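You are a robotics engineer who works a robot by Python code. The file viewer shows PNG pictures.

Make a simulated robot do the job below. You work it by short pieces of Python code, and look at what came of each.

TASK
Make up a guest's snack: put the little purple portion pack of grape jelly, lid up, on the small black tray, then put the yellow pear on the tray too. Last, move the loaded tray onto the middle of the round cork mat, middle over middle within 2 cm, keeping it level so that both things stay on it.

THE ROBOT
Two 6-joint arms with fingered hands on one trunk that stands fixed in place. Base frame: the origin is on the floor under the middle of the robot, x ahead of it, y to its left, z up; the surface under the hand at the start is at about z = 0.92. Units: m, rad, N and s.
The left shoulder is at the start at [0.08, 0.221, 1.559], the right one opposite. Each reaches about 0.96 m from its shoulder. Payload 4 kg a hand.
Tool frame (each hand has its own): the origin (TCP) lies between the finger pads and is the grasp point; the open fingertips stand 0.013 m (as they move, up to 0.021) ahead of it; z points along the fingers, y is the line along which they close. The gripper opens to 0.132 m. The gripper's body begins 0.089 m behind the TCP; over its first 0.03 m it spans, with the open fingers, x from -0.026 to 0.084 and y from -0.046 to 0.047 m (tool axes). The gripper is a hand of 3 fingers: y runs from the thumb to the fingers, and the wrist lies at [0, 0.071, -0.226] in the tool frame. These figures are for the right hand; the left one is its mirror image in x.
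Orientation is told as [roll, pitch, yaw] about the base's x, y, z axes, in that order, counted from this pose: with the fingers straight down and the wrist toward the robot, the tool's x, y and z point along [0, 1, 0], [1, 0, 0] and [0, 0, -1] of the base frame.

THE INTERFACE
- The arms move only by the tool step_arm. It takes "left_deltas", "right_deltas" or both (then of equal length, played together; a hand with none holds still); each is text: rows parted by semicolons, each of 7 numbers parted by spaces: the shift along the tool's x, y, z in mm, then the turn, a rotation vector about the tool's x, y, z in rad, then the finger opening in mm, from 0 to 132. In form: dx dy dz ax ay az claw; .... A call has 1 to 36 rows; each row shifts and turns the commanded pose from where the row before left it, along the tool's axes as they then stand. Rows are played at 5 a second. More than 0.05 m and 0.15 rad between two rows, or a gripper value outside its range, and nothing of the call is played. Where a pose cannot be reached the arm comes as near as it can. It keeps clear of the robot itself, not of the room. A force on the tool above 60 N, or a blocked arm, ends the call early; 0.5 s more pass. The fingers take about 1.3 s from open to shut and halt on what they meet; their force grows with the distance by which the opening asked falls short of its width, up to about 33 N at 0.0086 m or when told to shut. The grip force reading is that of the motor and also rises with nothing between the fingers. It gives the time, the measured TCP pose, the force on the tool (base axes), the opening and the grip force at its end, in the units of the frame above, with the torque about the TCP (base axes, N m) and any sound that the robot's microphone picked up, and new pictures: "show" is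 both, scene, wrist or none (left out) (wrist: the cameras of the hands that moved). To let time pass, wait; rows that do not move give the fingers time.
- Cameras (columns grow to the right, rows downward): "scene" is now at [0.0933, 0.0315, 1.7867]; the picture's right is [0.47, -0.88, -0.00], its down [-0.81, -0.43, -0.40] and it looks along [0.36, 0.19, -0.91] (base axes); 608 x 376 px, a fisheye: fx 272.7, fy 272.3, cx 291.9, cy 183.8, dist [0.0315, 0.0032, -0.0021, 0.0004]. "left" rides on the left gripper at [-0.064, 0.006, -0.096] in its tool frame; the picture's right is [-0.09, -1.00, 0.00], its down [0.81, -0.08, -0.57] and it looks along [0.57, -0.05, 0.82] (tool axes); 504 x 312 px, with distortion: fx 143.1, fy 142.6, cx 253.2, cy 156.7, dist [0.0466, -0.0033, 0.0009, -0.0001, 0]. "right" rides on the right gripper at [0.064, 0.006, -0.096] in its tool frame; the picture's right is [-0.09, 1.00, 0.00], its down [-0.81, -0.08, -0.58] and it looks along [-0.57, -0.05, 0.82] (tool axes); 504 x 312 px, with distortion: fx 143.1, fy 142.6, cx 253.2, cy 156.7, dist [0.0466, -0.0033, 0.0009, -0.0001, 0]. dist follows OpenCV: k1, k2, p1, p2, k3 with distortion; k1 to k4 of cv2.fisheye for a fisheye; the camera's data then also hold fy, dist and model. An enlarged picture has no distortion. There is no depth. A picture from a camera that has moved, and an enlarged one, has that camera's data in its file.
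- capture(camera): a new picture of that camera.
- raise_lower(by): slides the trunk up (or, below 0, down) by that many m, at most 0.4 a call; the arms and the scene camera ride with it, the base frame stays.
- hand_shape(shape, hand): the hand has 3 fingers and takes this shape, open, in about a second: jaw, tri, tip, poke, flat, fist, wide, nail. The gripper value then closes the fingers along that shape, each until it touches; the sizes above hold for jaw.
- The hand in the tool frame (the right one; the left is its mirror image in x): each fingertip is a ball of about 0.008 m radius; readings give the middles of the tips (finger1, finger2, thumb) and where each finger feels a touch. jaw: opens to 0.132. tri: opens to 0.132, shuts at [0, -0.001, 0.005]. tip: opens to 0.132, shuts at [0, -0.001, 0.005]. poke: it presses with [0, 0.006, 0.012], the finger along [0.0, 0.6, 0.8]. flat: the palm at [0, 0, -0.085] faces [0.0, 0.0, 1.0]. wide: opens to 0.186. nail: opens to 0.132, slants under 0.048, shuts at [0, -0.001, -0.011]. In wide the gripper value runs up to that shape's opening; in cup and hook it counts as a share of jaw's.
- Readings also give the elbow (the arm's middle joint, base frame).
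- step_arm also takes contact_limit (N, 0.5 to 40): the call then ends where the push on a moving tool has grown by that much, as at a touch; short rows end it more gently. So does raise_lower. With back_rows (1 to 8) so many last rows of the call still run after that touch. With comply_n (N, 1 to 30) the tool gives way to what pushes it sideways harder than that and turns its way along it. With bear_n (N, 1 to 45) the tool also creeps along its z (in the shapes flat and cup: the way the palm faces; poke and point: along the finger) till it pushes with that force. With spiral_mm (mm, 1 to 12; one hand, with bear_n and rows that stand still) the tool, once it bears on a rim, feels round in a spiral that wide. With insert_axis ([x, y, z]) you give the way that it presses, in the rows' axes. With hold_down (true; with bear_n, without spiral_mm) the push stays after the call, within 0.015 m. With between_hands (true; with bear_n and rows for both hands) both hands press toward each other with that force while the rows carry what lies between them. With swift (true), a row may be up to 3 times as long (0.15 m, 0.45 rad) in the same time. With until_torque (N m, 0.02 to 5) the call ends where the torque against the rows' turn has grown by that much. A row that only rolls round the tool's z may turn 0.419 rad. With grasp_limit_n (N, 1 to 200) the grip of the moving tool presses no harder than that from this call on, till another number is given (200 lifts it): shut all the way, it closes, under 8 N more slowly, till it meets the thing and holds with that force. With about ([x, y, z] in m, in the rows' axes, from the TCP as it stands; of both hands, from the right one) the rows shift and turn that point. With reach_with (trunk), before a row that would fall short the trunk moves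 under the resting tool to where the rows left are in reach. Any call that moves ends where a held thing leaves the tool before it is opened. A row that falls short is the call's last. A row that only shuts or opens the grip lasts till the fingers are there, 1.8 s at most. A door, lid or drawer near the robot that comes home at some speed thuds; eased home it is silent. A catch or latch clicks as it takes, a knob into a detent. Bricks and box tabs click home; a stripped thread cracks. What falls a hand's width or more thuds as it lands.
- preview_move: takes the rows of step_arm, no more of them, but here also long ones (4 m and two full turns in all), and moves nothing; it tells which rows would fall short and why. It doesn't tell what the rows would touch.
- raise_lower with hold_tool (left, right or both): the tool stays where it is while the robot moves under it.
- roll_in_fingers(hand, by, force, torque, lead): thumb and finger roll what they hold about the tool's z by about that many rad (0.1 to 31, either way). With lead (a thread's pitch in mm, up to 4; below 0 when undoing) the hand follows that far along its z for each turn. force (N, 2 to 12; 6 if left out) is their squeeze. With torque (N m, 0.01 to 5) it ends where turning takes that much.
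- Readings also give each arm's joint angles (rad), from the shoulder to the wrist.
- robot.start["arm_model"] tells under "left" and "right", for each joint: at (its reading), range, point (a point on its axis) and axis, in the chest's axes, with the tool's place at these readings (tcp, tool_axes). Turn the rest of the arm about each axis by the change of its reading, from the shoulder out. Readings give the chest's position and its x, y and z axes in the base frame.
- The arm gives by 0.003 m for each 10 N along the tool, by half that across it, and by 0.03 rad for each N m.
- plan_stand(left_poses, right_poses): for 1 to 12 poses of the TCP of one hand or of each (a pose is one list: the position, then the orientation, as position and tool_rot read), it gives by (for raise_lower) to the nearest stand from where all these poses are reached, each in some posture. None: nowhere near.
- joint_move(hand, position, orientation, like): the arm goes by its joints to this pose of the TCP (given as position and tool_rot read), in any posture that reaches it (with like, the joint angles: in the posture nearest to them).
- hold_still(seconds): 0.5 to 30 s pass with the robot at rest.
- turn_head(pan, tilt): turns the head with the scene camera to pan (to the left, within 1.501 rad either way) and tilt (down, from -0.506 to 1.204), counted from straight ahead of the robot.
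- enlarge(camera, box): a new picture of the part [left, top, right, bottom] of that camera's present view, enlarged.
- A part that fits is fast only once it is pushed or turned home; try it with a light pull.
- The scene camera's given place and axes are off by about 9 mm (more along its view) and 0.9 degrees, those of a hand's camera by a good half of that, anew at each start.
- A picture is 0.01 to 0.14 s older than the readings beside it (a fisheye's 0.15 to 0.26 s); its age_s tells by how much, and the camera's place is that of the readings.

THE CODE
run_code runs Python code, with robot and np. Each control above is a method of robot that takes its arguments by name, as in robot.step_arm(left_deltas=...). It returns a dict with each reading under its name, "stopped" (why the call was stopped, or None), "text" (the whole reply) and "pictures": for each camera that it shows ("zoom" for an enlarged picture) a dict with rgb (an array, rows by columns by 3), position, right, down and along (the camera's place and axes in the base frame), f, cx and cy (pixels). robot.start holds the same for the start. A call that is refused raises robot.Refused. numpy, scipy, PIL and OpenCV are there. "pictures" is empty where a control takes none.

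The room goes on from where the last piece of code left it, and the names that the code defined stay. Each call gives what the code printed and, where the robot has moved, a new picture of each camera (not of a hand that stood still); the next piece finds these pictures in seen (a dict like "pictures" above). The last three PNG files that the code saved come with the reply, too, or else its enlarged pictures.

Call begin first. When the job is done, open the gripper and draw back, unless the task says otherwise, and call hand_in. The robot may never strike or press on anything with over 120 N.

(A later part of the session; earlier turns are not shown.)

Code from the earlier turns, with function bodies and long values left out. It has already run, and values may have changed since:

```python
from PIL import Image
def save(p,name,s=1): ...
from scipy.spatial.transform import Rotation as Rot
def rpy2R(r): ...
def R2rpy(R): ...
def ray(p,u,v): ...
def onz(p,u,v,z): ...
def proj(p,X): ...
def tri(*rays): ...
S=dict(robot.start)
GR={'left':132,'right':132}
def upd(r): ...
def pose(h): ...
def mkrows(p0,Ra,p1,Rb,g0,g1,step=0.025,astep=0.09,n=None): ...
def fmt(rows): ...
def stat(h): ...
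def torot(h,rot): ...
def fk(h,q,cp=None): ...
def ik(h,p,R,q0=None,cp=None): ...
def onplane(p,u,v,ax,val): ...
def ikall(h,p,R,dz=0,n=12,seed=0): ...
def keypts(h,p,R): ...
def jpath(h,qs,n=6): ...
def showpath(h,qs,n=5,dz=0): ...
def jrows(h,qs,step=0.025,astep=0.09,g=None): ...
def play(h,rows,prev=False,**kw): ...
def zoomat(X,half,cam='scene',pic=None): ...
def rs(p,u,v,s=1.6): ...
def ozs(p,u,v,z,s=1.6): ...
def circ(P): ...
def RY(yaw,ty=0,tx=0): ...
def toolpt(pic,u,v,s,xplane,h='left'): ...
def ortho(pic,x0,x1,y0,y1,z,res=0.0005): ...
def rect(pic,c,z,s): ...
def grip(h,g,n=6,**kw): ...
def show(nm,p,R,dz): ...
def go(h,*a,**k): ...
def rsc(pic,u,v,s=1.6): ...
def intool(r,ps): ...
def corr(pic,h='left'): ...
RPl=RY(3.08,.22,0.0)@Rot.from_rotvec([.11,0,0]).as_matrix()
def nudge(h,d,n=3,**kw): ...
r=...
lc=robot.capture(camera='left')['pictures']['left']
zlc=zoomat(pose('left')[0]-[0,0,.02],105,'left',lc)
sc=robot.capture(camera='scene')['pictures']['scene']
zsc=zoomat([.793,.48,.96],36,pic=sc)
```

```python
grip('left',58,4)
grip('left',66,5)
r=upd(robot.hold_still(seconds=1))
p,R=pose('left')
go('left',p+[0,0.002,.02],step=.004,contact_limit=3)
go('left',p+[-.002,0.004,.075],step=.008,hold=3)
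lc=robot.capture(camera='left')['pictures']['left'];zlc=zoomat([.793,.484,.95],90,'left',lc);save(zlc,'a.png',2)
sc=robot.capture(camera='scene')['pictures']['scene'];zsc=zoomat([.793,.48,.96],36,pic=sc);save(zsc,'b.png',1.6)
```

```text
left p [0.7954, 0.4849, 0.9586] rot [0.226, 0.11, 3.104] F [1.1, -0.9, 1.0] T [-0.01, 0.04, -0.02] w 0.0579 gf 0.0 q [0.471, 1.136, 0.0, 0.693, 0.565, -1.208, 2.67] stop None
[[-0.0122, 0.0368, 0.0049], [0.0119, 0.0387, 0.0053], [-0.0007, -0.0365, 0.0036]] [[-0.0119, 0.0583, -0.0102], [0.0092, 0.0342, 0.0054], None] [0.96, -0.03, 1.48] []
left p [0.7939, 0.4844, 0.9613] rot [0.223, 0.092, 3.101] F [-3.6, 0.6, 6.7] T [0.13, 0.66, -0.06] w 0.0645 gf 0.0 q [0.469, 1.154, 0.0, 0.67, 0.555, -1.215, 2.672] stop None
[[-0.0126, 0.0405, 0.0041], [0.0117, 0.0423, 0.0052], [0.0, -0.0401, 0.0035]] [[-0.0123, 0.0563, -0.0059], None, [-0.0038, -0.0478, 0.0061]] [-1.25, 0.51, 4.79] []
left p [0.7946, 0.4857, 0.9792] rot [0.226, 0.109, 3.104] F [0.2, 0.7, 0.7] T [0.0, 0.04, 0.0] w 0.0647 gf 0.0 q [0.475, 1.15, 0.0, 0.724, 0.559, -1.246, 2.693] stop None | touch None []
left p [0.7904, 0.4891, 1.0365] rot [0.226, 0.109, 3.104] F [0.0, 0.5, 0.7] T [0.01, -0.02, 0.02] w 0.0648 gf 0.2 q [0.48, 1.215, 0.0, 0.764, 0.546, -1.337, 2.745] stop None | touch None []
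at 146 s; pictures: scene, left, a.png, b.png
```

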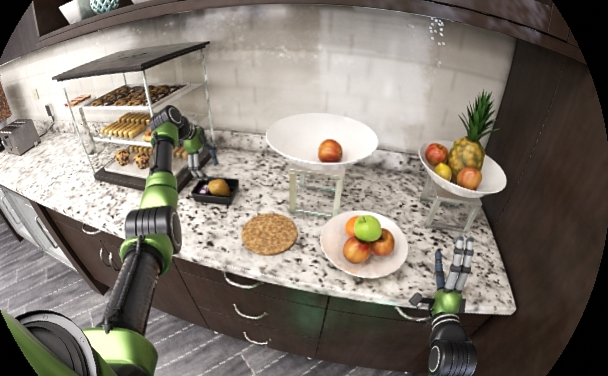

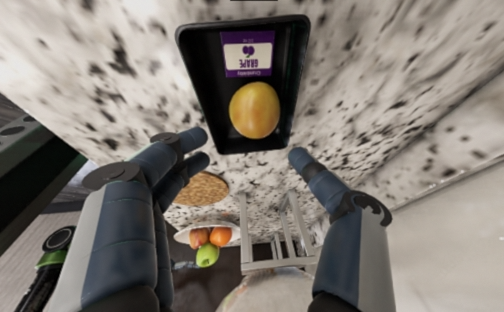

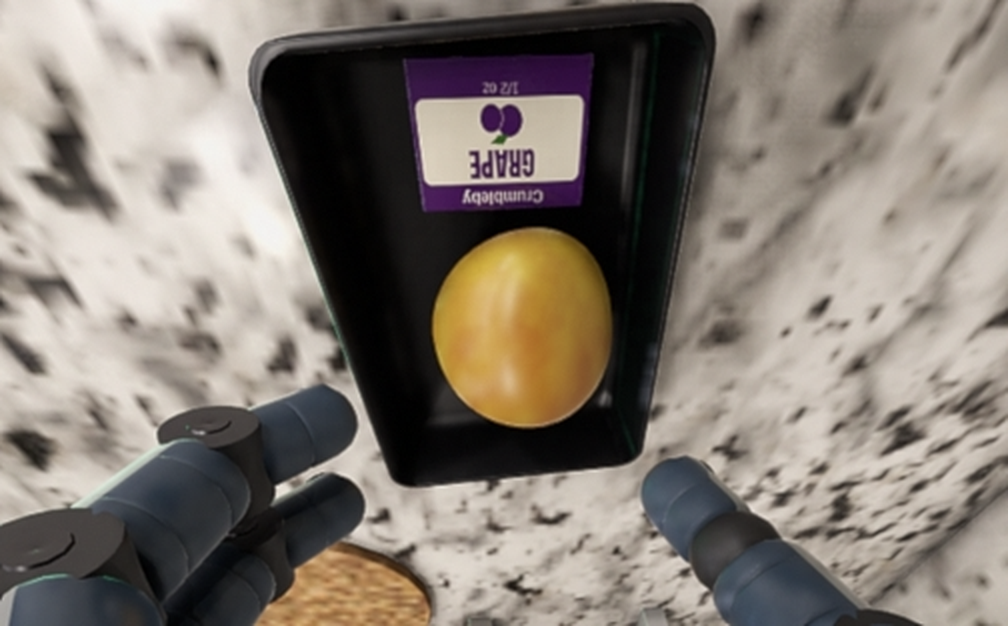

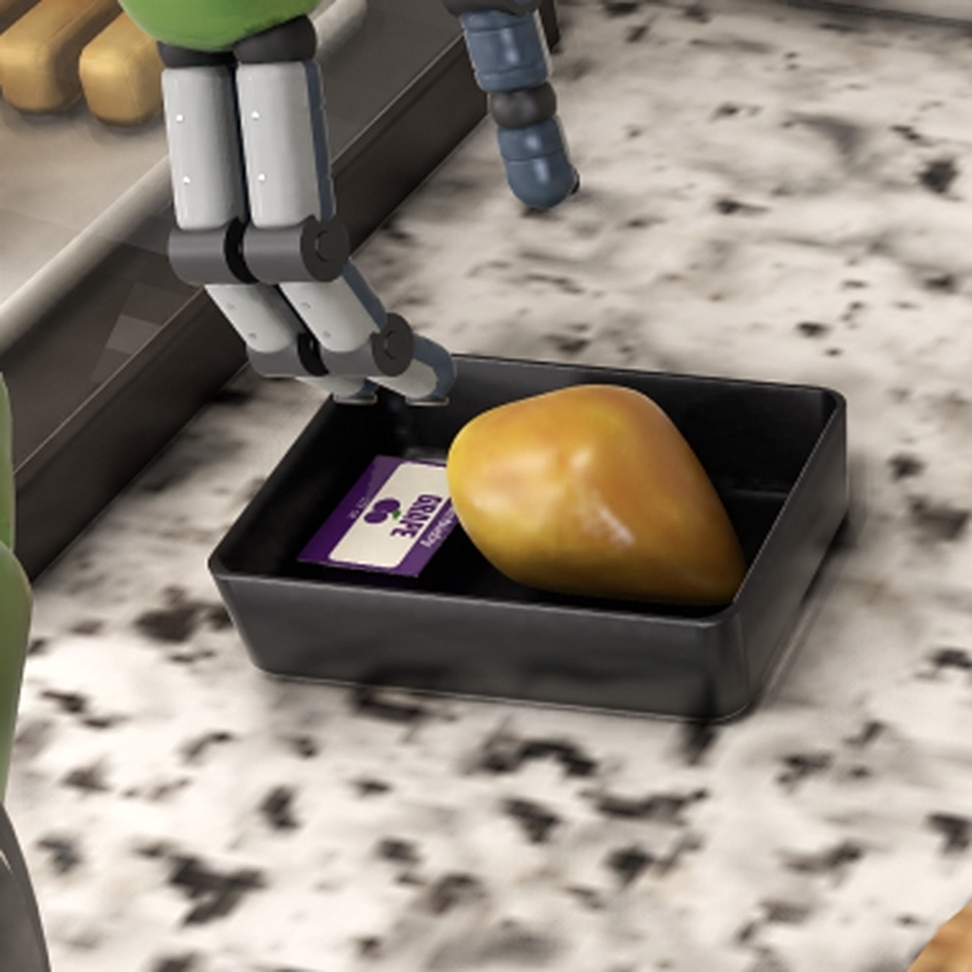

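```python
zc=corr(zlc)
L=np.array([ozs(zc,*uv,.96,2) for uv in [(254,100),(320,290),(388,470)]]);Rr=np.array([ozs(zc,*uv,.96,2) for uv in [(716,55),(682,240),(644,448)]])
E1=np.array([ozs(zc,*uv,.96,2) for uv in [(310,33),(660,3)]]);E2=np.array([ozs(zc,*uv,.96,2) for uv in [(420,487),(615,467)]])
print(L,Rr,E1,E2)
dl=(L[0]-L[-1])+(Rr[0]-Rr[-1]);dl/=np.linalg.norm(dl);dn=np.array([dl[1],-dl[0],0])
th=np.arctan2(dn[1],dn[0]);a0,a1=(L@dn).mean(),(Rr@dn).mean();b0,b1=(E2@dl).mean(),(E1@dl).mean()
TC=dn*(a0+a1)/2+dl*(b0+b1)/2;print(np.degrees(th),a1-a0,b1-b0,TC)
RT=RY(np.pi+th)
print(ik('left',np.array([TC[0],TC[1],.945]),RT),ik('left',np.array([TC[0],TC[1],1.01]),RT),ik('left',np.array([.675,.24,.955]),RY(2.92)))
go('left',[TC[0],TC[1]-.003,1.01],RT,g=132,step=.008,astep=.035,hold=3)
lc=robot.capture(camera='left')['pictures']['left'];zlc=zoomat([.797,.484,.97],115,'left',lc);save(zlc,'a.png',2)
sc=robot.capture(camera='scene')['pictures']['scene'];zsc=zoomat([.793,.48,.98],40,pic=sc);save(zsc,'b.png',1.6)
```

```text
[[0.7344 0.5427 0.96  ]
 [0.7388 0.4959 0.96  ]
 [0.7485 0.4166 0.96  ]] [[0.844  0.5554 0.96  ]
 [0.8485 0.5127 0.96  ]
 [0.8577 0.4263 0.96  ]] [[0.7502 0.5553 0.96  ]
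 [0.828  0.5636 0.96  ]] [[0.7608 0.4054 0.96  ]
 [0.8472 0.415  0.96  ]]
6.213439226006405 0.11030034585574533 0.1499754939806997 [0.796  0.4848 0.    ]
(array([ 0.3775,  1.1305,  0.    ,  0.7004,  0.1871, -1.1579,  2.857 ]), np.float64(5.861436289416423e-10)) (array([ 0.3774,  1.2033,  0.    ,  0.7429,  0.1792, -1.2713,  2.8795]), np.float64(4.693649671879003e-13)) (array([ 0.066 ,  0.6487,  0.    ,  1.6952,  0.1839, -1.6656,  2.9359]), np.float64(1.7097108841751056e-07))
left p [0.7961, 0.4802, 1.0106] rot [0.001, -0.006, -3.035] F [-0.4, 0.1, -1.4] T [-0.02, 0.0, -0.03] w 0.1315 gf 0.1 q [0.372, 1.185, 0.0, 0.791, 0.175, -1.3, 2.89] stop None | touch None []
at 148 s; pictures: scene, left, a.png, b.png
```

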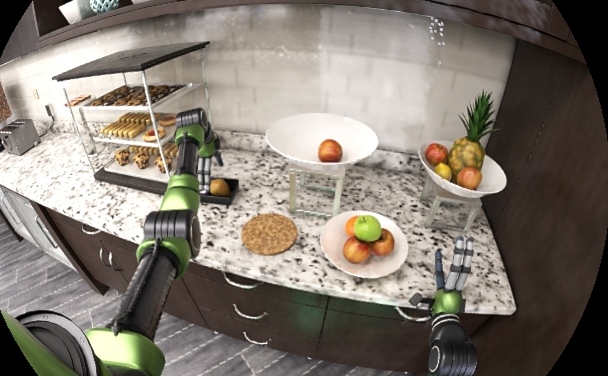

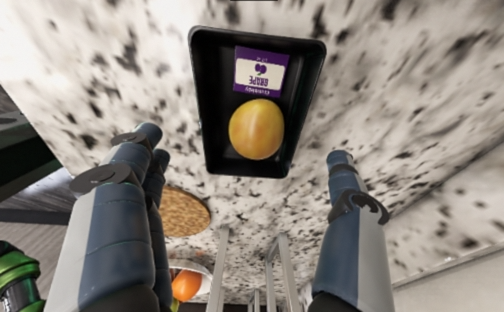

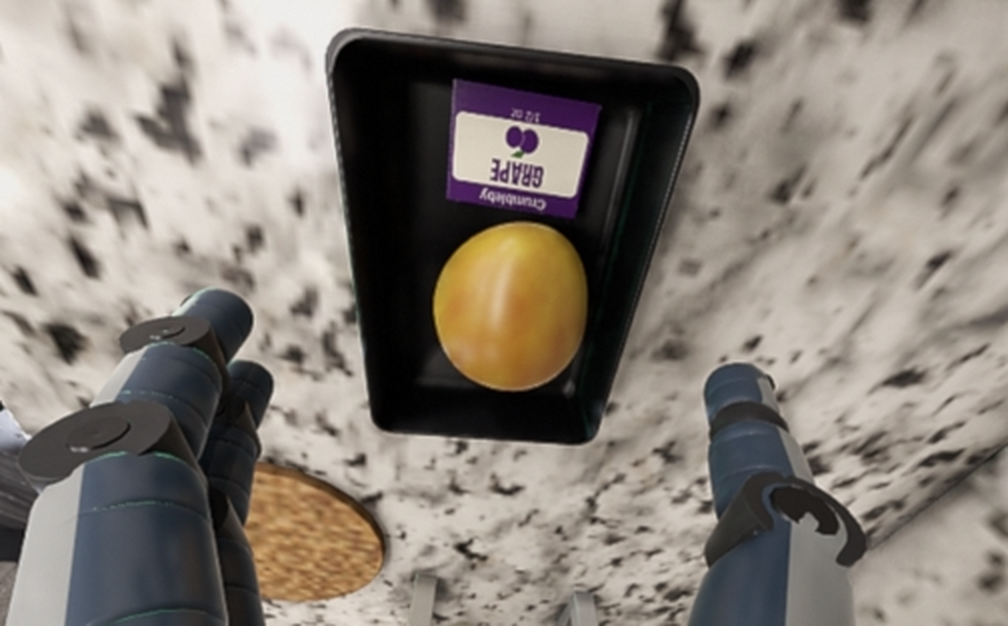

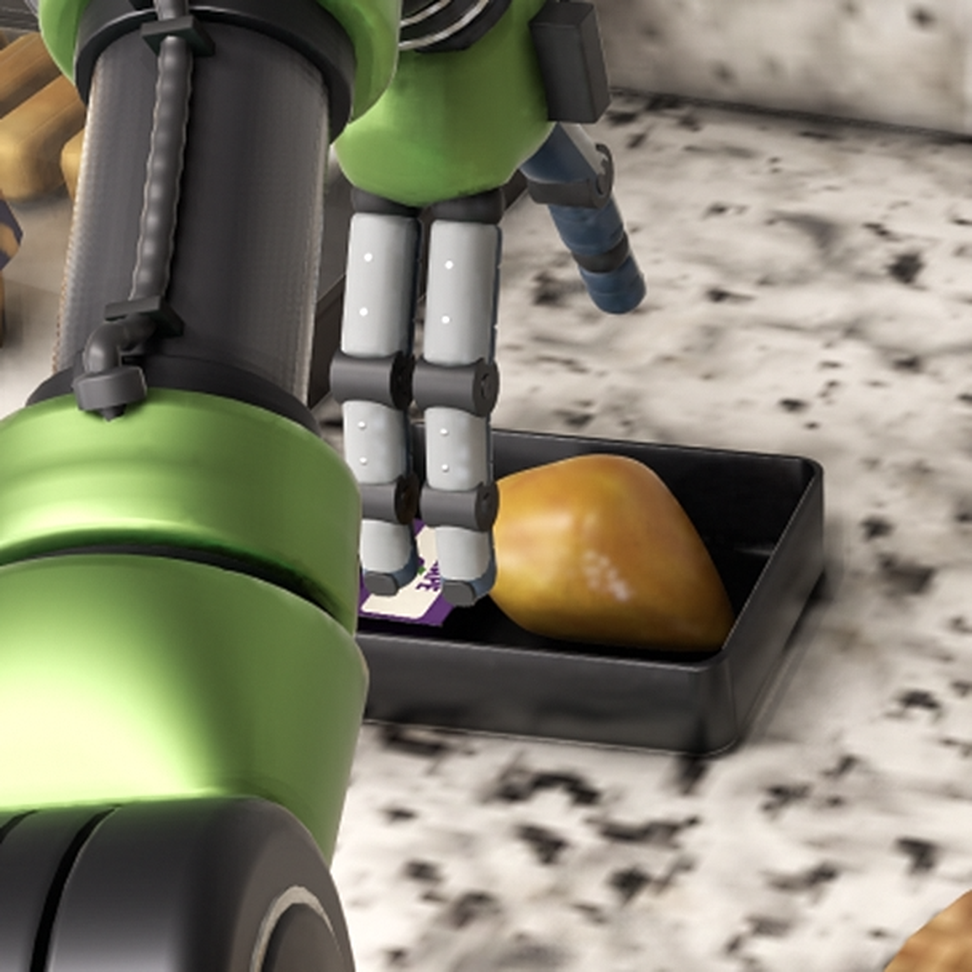

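```python
def traymeas(pic,Ls,Rs,E1s,E2s,z,s=2):
    f=lambda l:np.array([ozs(pic,*uv,z,s) for uv in l])
    L,Rr,E1,E2=f(Ls),f(Rs),f(E1s),f(E2s)
    dl=(L[0]-L[-1])+(Rr[0]-Rr[-1]);dl/=np.linalg.norm(dl);dn=np.array([dl[1],-dl[0],0])
    th=np.arctan2(dn[1],dn[0]);a0,a1=(L@dn).mean(),(Rr@dn).mean();b0,b1=(E2@dl).mean(),(E1@dl).mean()
    C=dn*(a0+a1)/2+dl*(b0+b1)/2;C[2]=z;print('yaw',np.degrees(th),'size',a1-a0,b1-b0,'centre',C);return C,th
TC2,th2=traymeas(corr(zlc),[(326,70),(370,405)],[(699,105),(600,425)],[(370,28),(670,65)],[(395,433),(570,445)],.96)
RT=RY(np.pi+(th+th2)/2)
G=np.array([(TC[0]+TC2[0])/2+.0005,.480,.951])
go('left',G+[0,0,.03],RT,step=.008)
go('left',G,RT,step=.003,contact_limit=3,hold=2)
lc=robot.capture(camera='left')['pictures']['left'];save(lc,'a.png',2.5)
sc=robot.capture(camera='scene')['pictures']['scene'];zsc=zoomat([.793,.48,.98],40,pic=sc);save(zsc,'b.png',1.6)
```

```text
yaw 6.254096660727265 size 0.10827647654672368 0.14820809605158453 centre [0.7973 0.4854 0.96  ]
left p [0.7996, 0.4791, 0.9821] rot [0.001, 0.004, -3.035] F [-0.5, 0.1, 0.0] T [-0.04, -0.01, 0.02] w 0.1315 gf 0.1 q [0.37, 1.154, 0.0, 0.764, 0.178, -1.237, 2.88] stop None | touch None []
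left p [0.796, 0.4807, 0.9493] rot [0.001, 0.004, -3.035] F [-0.8, 0.2, -0.1] T [0.02, -0.01, -0.02] w 0.1315 gf 0.0 q [0.374, 1.107, 0.0, 0.77, 0.183, -1.196, 2.868] stop None | touch None []
at 153 s; pictures: scene, left, a.png, b.png
```

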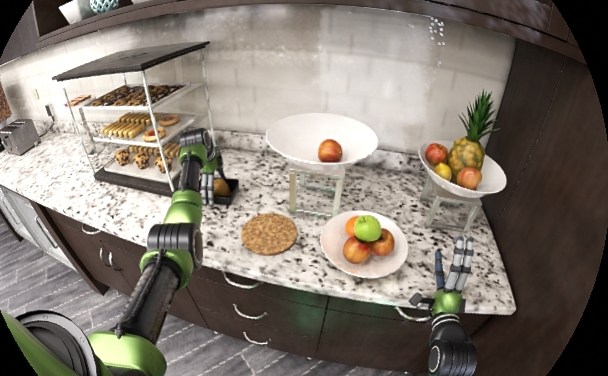

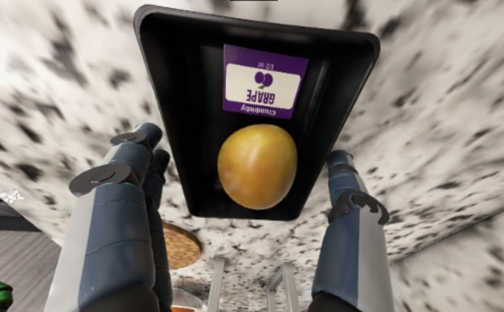

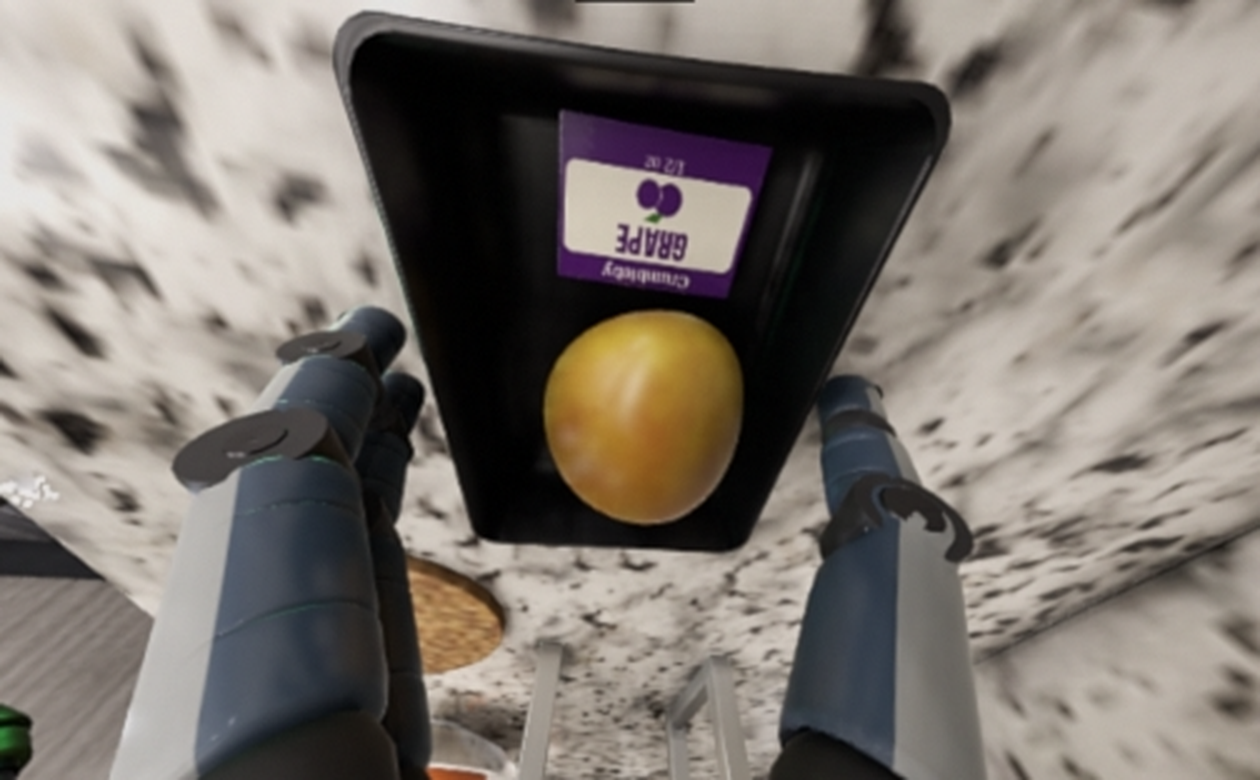

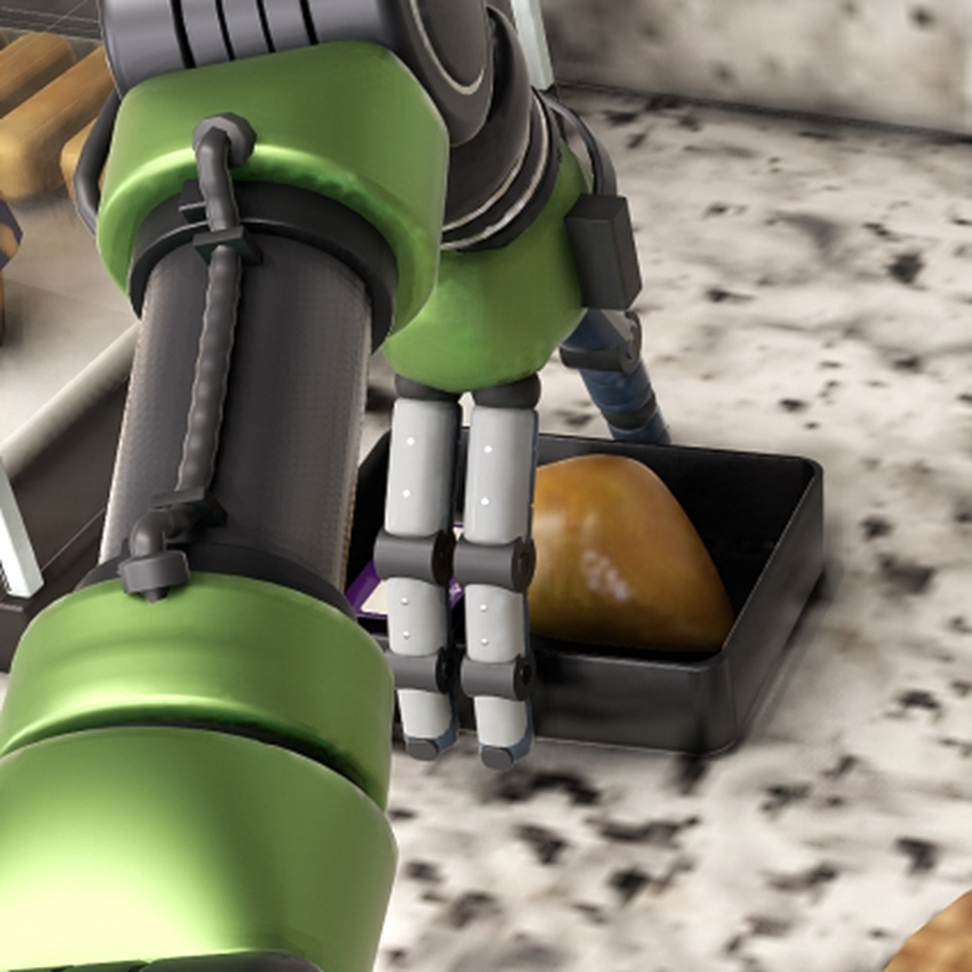

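```python
nudge('left',[.0012,0,.001],1)
grip('left',116,3,grasp_limit_n=15)
grip('left',90,7,grasp_limit_n=15)
lc=robot.capture(camera='left')['pictures']['left'];save(lc,'a.png',2.5);lg=lc
sc=robot.capture(camera='scene')['pictures']['scene'];zsc=zoomat([.793,.48,.98],40,pic=sc);save(zsc,'b.png',1.6)
```

```text
[0.7984, 0.4814, 0.9496] None [0.06, 0.02, 0.0] 0.1315 None None
left p [0.7985, 0.4814, 0.9498] rot [0.001, 0.002, -3.035] F [0.0, 0.4, 0.6] T [0.02, -0.02, -0.02] w 0.1174 gf 0.1 q [0.374, 1.114, 0.0, 0.756, 0.183, -1.189, 2.868] stop None
[[-0.0129, 0.0674, 0.005], [0.0123, 0.0673, 0.0049], [0.0001, -0.0678, 0.0039]] None [0.08, 0.22, 0.07] []
left p [0.7985, 0.4814, 0.9496] rot [0.0, 0.002, -3.035] F [1.3, 0.8, -0.8] T [0.01, 0.12, -0.01] w 0.1029 gf 14.5 q [0.372, 1.117, 0.0, 0.75, 0.183, -1.189, 2.868] stop None
[[-0.0121, 0.0602, 0.0054], [0.0124, 0.0591, 0.0048], [0.0001, -0.0602, 0.0042]] [[-0.0106, 0.0557, 0.0048], [0.0123, 0.0549, 0.0051], [-0.0006, -0.0543, -0.0073]] [0.21, -0.1, -0.15] []
at 157 s; pictures: scene, left, a.png, b.png
```

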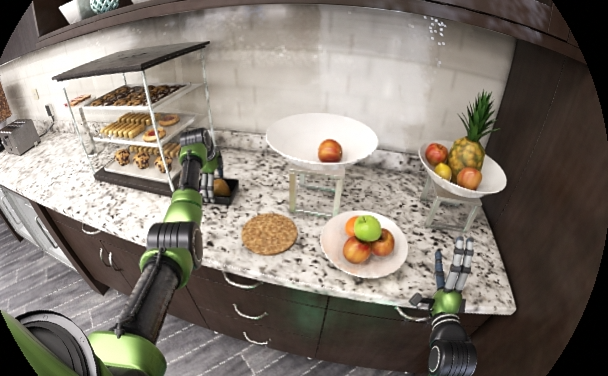

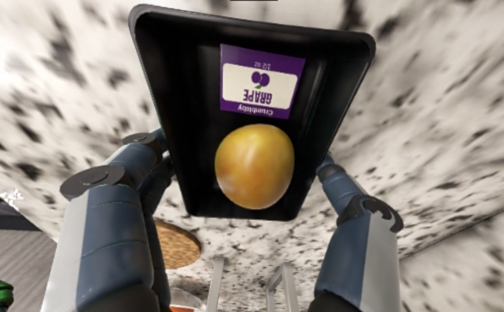

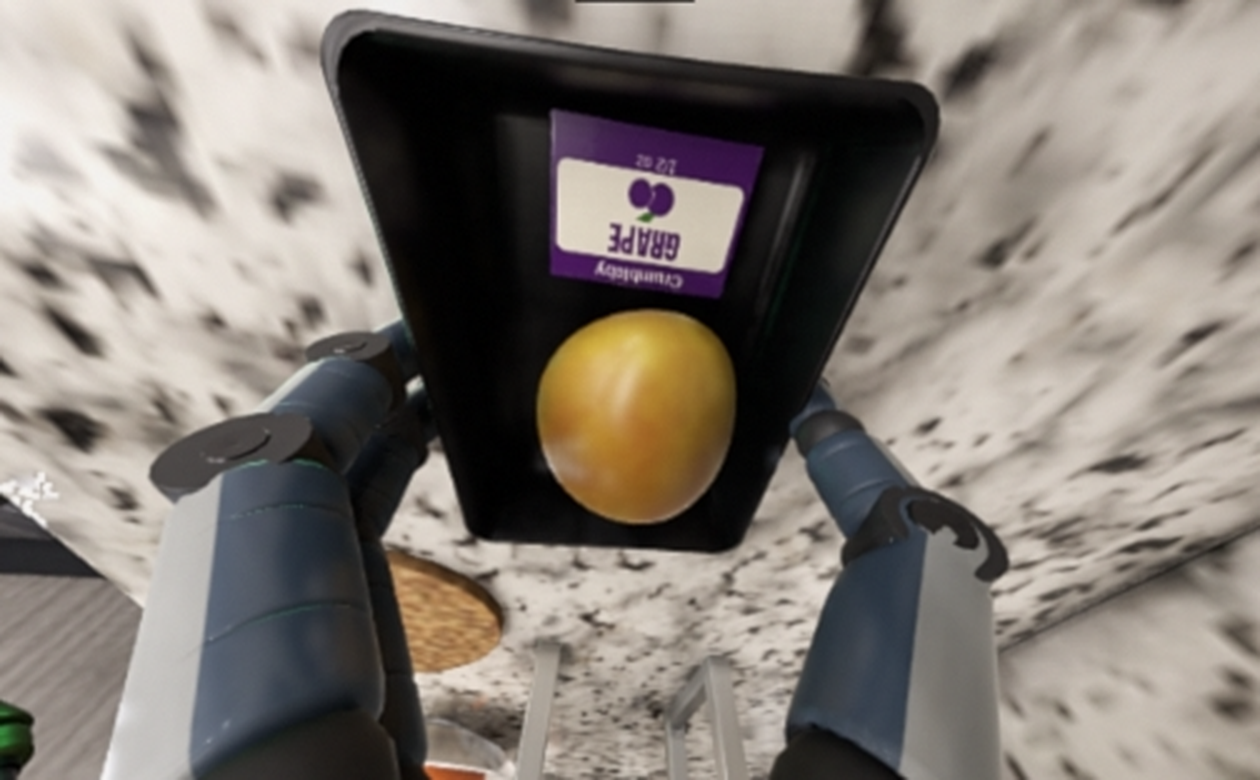

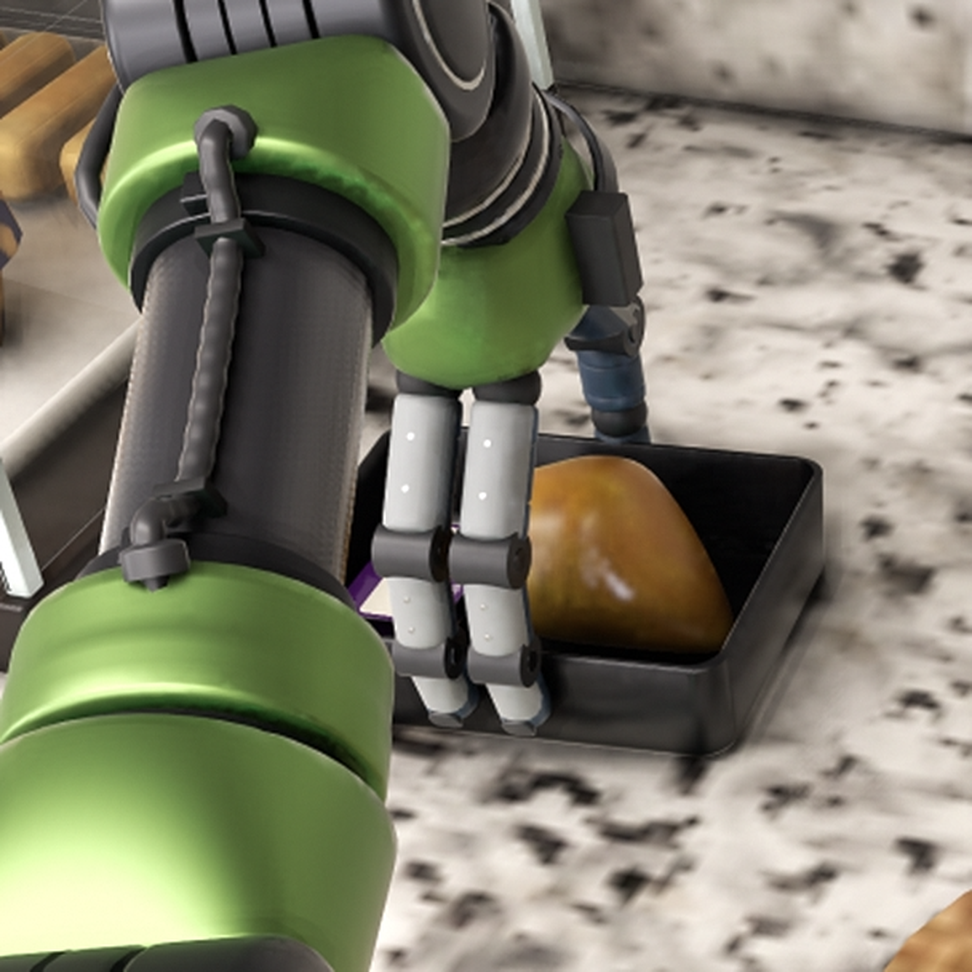

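```python
p,R=pose('left');PG=p.copy()
go('left',p+[0,0,.008],RT,step=.0015,hold=3);print(S.get('left_mean force'))
go('left',p+[-.003,0,.032],RT,step=.003,hold=3);print(S.get('left_mean force'))
lc=robot.capture(camera='left')['pictures']['left']
Image.fromarray(np.hstack([lg['rgb'],lc['rgb']]).astype(np.uint8)).resize((1512,468),Image.LANCZOS).save('a.png')
sc=robot.capture(camera='scene')['pictures']['scene'];zsc=zoomat([.793,.48,.98],40,pic=sc);save(zsc,'b.png',1.6)
zm=zoomat([.675,.24,.928],42,pic=sc);save(zm,'c.png',1.6)
```

```text
left p [0.7986, 0.481, 0.9579] rot [0.001, -0.001, -3.026] F [0.1, -0.2, -3.1] T [0.02, -0.01, -0.02] w 0.1029 gf 15.1 q [0.37, 1.124, 0.0, 0.759, 0.175, -1.203, 2.882] stop None | touch [[-0.0107, 0.0549, 0.005], [0.0121, 0.0548, 0.0055], [-0.0001, -0.0542, -0.0057]] []
[-0.41, 0.13, -2.3]
left p [0.7939, 0.4796, 0.9812] rot [-0.001, -0.002, -3.036] F [-1.0, -0.7, -2.7] T [0.03, 0.02, 0.01] w 0.1029 gf 15.2 q [0.374, 1.136, 0.0, 0.806, 0.178, -1.265, 2.882] stop None | touch [[-0.0114, 0.0544, 0.0049], [0.0122, 0.0553, 0.0046], [0.0004, -0.0546, -0.0061]] []
[0.09, 0.02, -2.49]
at 161 s; pictures: scene, left, a.png, b.png, c.png
```

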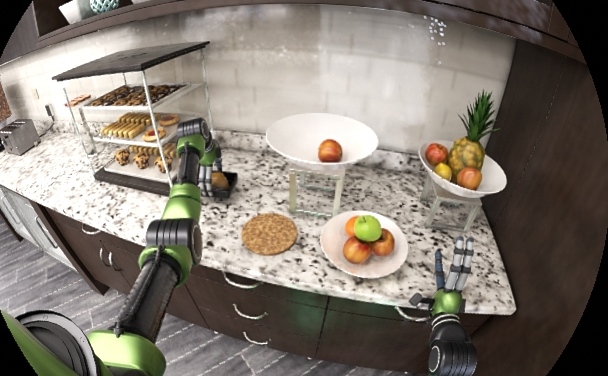

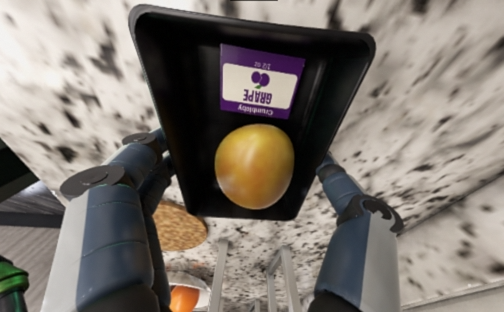

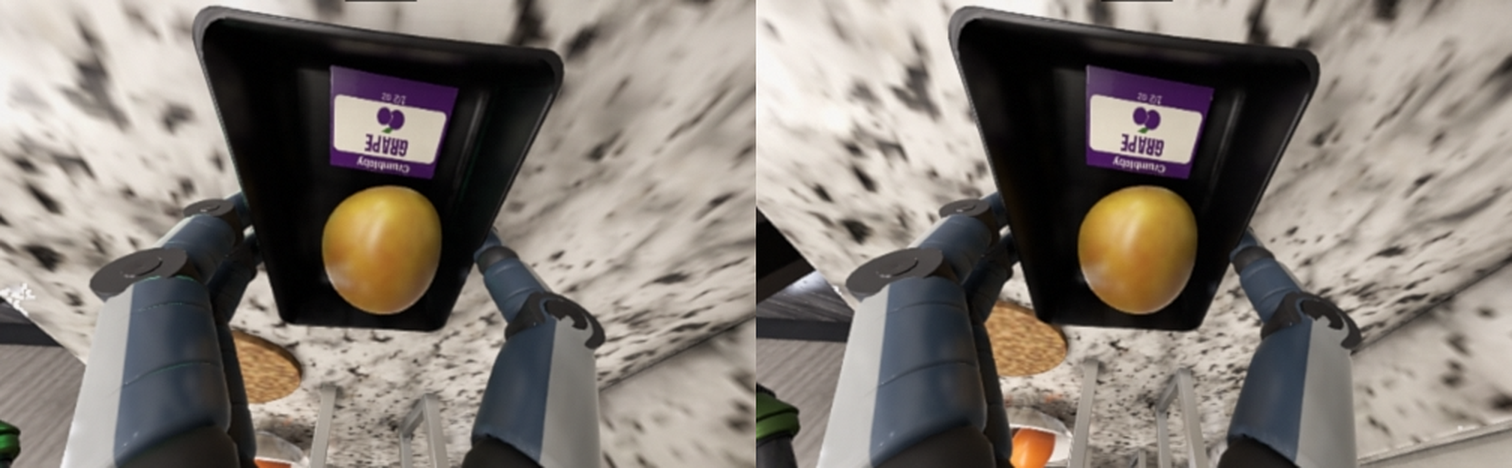

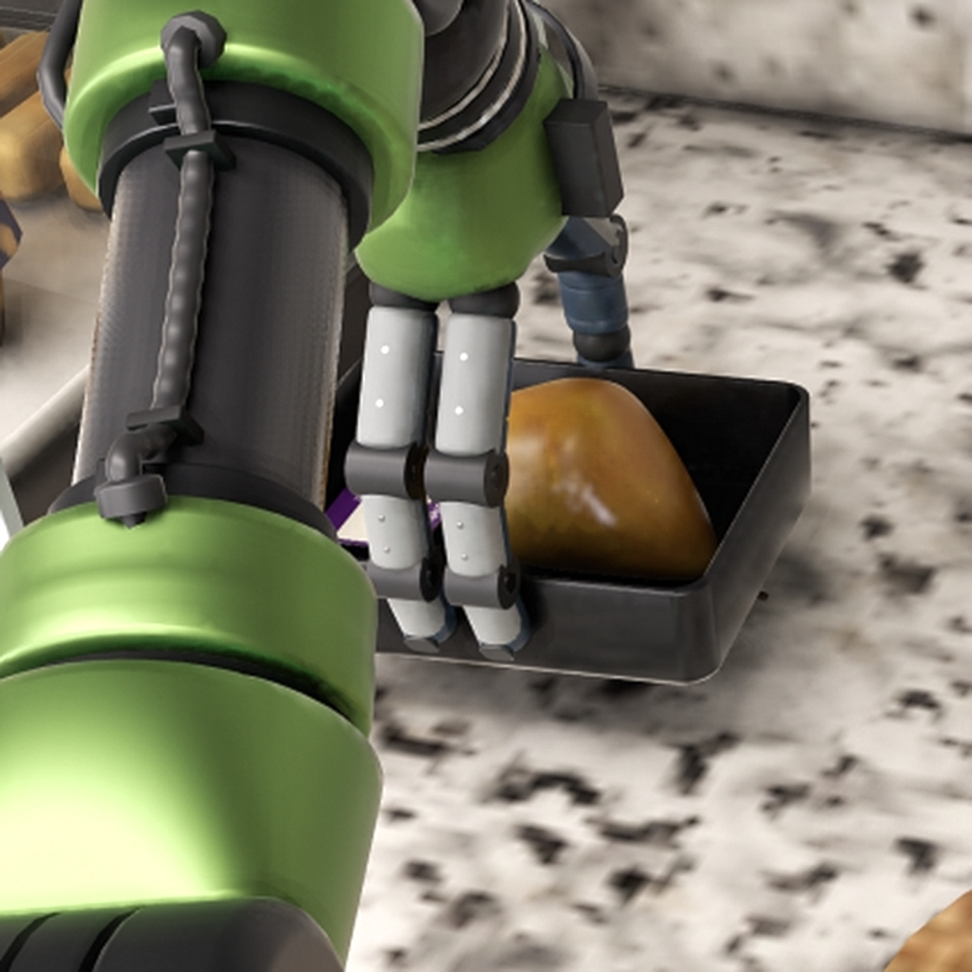

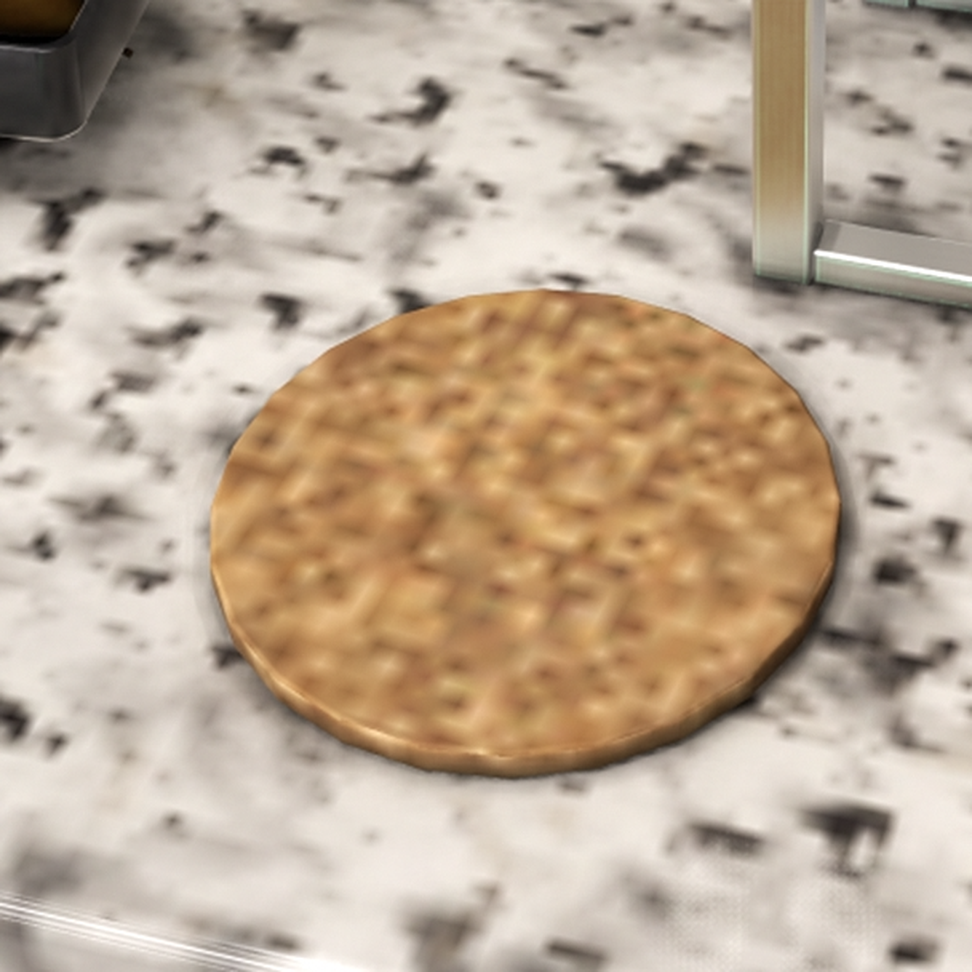

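```python
def ozc(pic,u,v,z,s=1.6):
    o,d=rsc(pic,u,v,s);return o+d*(z-o[2])/d[2]
mp=[(210,535),(235,445),(330,348),(470,296),(545,289),(690,316),(800,395),(838,500),(828,565),(750,680),(610,745),(490,756),(340,722),(240,640)]
print(circ([ozs(zm,u,v,.929) for u,v in mp])[:2]);MC,rad,res=circ([ozc(zm,u,v,.929) for u,v in mp]);print(MC,rad,res)
off=RT.T@(np.array([.7975,.4851,PG[2]])-PG);print('tray centre in tool',off)
RM=RY(2.90)
tgt=np.array([MC[0],MC[1],.985])-RM@off;print(tgt)
p,R=pose('left');mid=np.array([.70,.44,.988]);Rm=RY(3.12)
rows=mkrows(p,R,mid,Rm,90,90,.008,.03)+mkrows(mid,Rm,tgt,RM,90,90,.008,.03);print(len(rows))
print(robot.preview_move(left_deltas=fmt(mkrows(p,R,mid,Rm,90,90,.02,.05)+mkrows(mid,Rm,tgt,RM,90,90,.02,.05)+mkrows(tgt,RM,tgt-[0,0,.035],RM,90,90,.02,.05)))['text'])
```

```text
(array([0.6655, 0.2319]), np.float64(0.08514461837738085))
[0.6671 0.2395] 0.08559539893595847 [-0.0012 -0.0006  0.0006  0.0008  0.0009  0.0001 -0.0006 -0.0013 -0.0012
  0.0014  0.0012  0.0004  0.     -0.0005]
tray centre in tool [-0.0038  0.0006  0.    ]
[0.6668 0.2357 0.985 ]
39
every row is in reach
left fingertips at the last pose, as now bent (base frame): [[0.612, 0.263, 0.944], [0.607, 0.24, 0.944], [0.726, 0.223, 0.945]]
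at 161 s; pictures: scene
```

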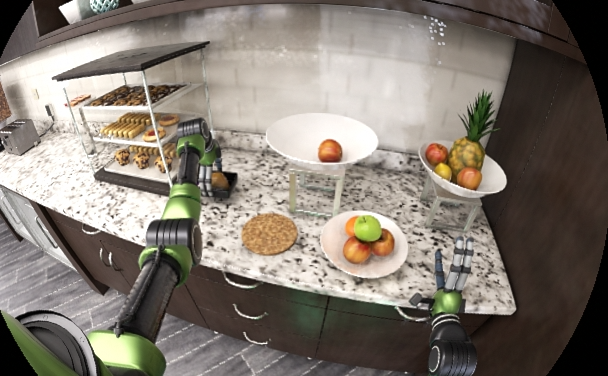

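```python
go('left',mid,Rm,step=.007,astep=.025)
go('left',[.672,.33,.988],RY(2.98),step=.007,astep=.025)
lm=robot.capture(camera='left')['pictures']['left'];save(lm,'c.png',2.5)
go('left',tgt+[.001,0,0],RM,step=.006,astep=.025,hold=3)
lc=robot.capture(camera='left')['pictures']['left'];save(lc,'a.png',2.5)
sc=robot.capture(camera='scene')['pictures']['scene'];zm2=zoomat([.675,.24,.928],46,pic=sc);save(zm2,'b.png',1.6)
print(S.get('left_mean force'),S['chest position'])
```

```text
left p [0.7016, 0.4418, 0.9865] rot [-0.004, -0.002, 3.124] F [0.4, 0.2, -2.1] T [-0.03, 0.01, -0.01] w 0.1029 gf 15.1 q [0.382, 0.841, 0.0, 1.433, 0.25, -1.611, 2.836] stop None | touch [[-0.0115, 0.0553, 0.0054], [0.0114, 0.055, 0.0052], [0.0002, -0.0538, -0.0051]] []
left p [0.6678, 0.3285, 0.9898] rot [-0.003, 0.006, 2.978] F [-1.2, 0.3, -2.3] T [0.01, 0.05, 0.01] w 0.1028 gf 15.1 q [0.227, 0.712, 0.0, 1.705, 0.251, -1.744, 2.878] stop None | touch [[-0.0109, 0.055, 0.0048], [0.0118, 0.0545, 0.0055], [0.0005, -0.0547, -0.0065]] []
left p [0.6696, 0.2388, 0.9842] rot [0.001, -0.004, 2.896] F [0.0, 0.2, -3.1] T [0.06, 0.02, 0.0] w 0.1028 gf 14.9 q [0.066, 0.688, 0.0, 1.738, 0.202, -1.751, 2.936] stop None | touch [[-0.0105, 0.0549, 0.004], [0.0122, 0.0545, 0.0061], [-0.0004, -0.0529, -0.0057]] []
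[-0.08, -0.19, -2.86] [0.0031, 0.0004, 1.2447]
at 173 s; pictures: scene, left, c.png, a.png, b.png
```

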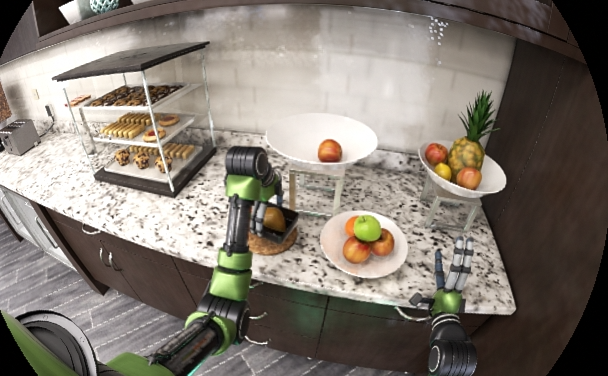

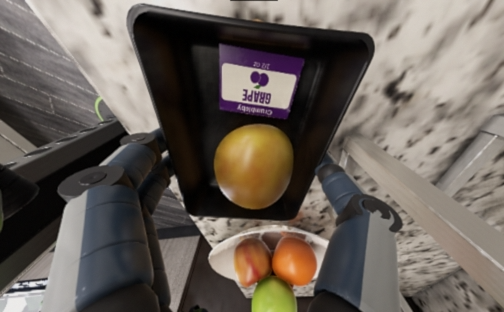

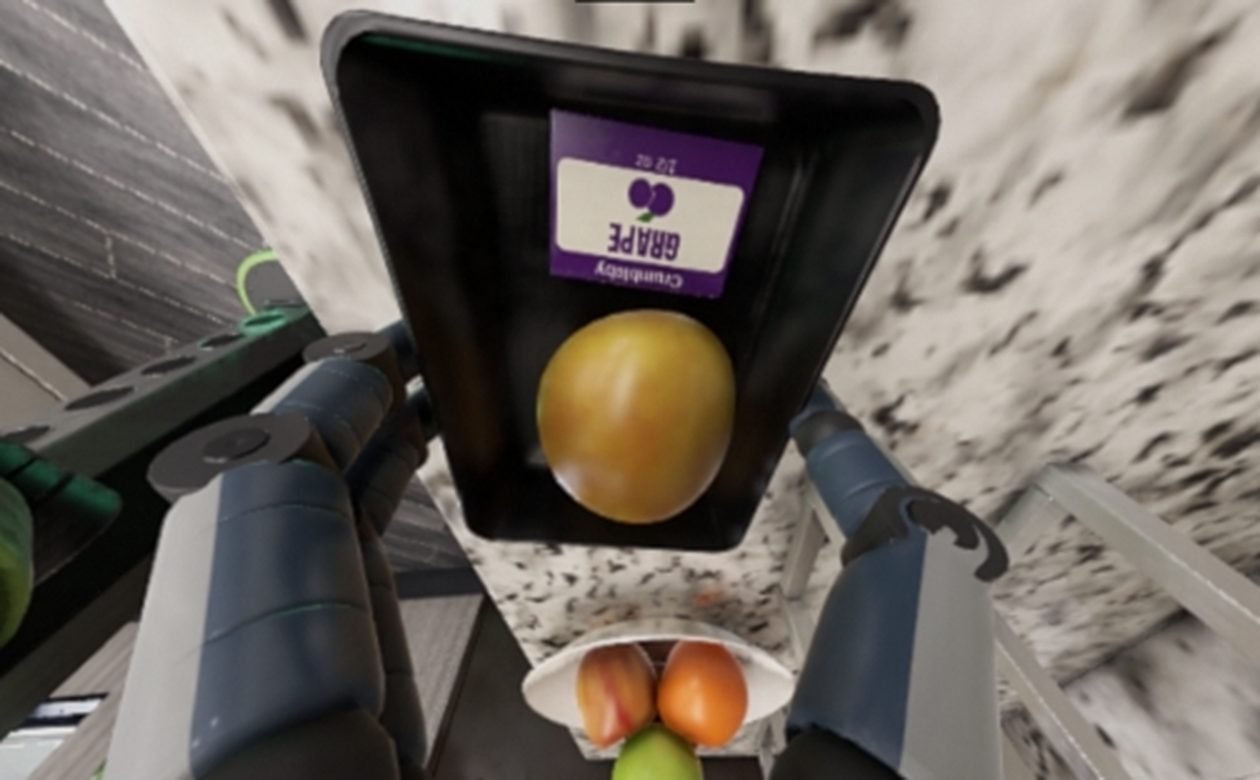

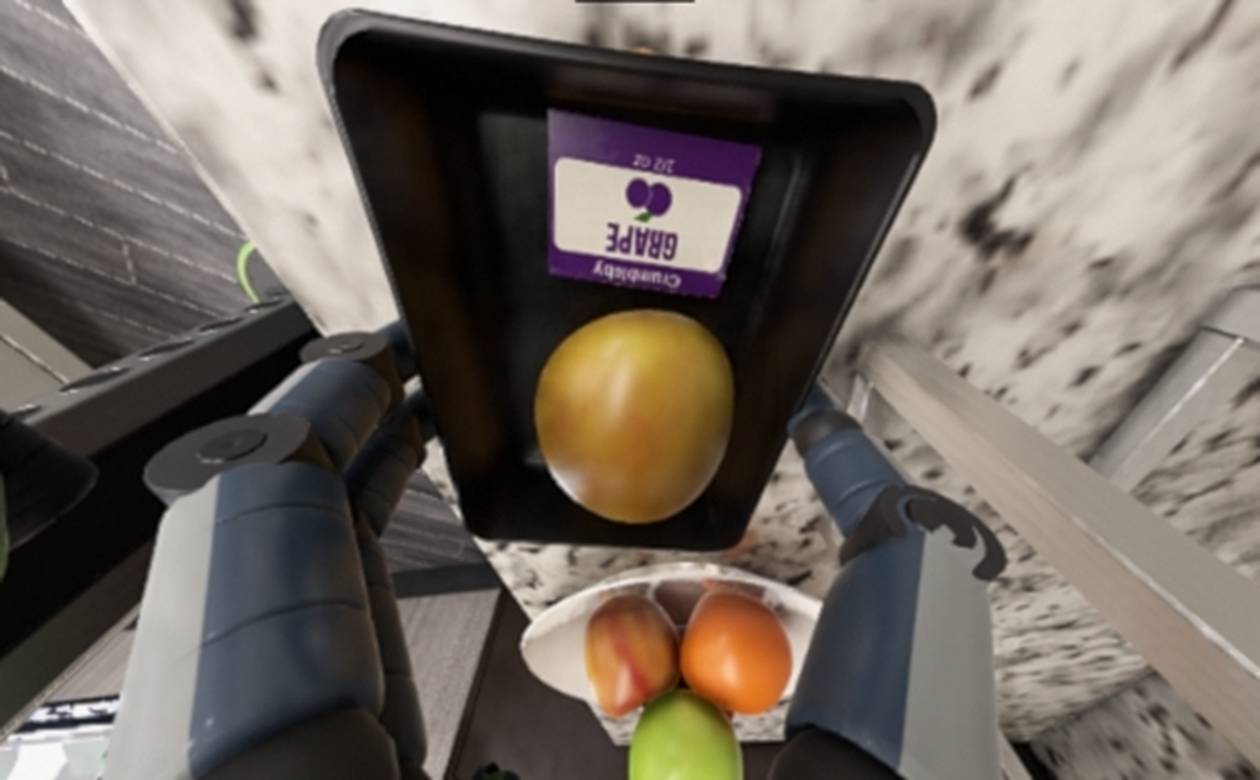

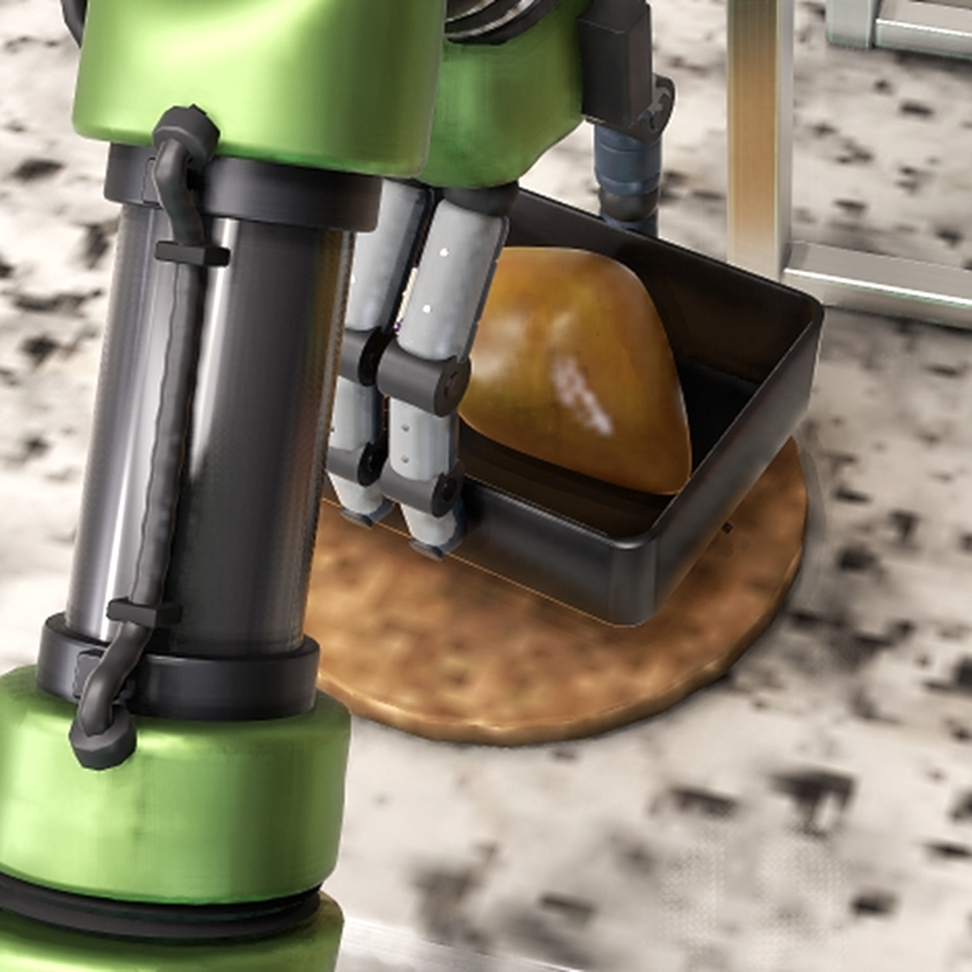

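```python
p,R=pose('left')
for zr in (.990,.993):
    far=np.array([ozc(zm2,*uv,zr) for uv in [(530,190),(795,291)]]);near=np.array([ozc(zm2,*uv,zr) for uv in [(470,483),(605,541)]]);rt=np.array([ozc(zm2,*uv,zr) for uv in [(823,318),(662,530)]])
    dl=far[0]-far[1];dl/=np.linalg.norm(dl);dn=np.array([dl[1],-dl[0],0])
    C=dn*((far@dn).mean()+(near@dn).mean())/2+dl*((rt@dl).mean()+.075);print(zr,C,(far@dn).mean()-(near@dn).mean(),'pred',p+R@off)
print('mat',circ([ozc(zm2,u,v,.929) for u,v in [(795,440),(807,505),(795,570),(725,660),(600,715),(490,728),(340,692)]])[:2])
print('wrist mat edge',ozs(corr(lc),640,49,.929,2.5))
```

```text
0.99 [0.6729 0.2401 0.    ] 0.11071558471546605 pred [0.6699 0.2426 0.9842]
0.993 [0.67   0.2393 0.    ] 0.1100854447910753 pred [0.6699 0.2426 0.9842]
mat (array([0.6656, 0.2385]), np.float64(0.08452618566220628))
wrist mat edge [0.688  0.3231 0.929 ]
at 173 s; pictures: none, as the robot has not moved
```

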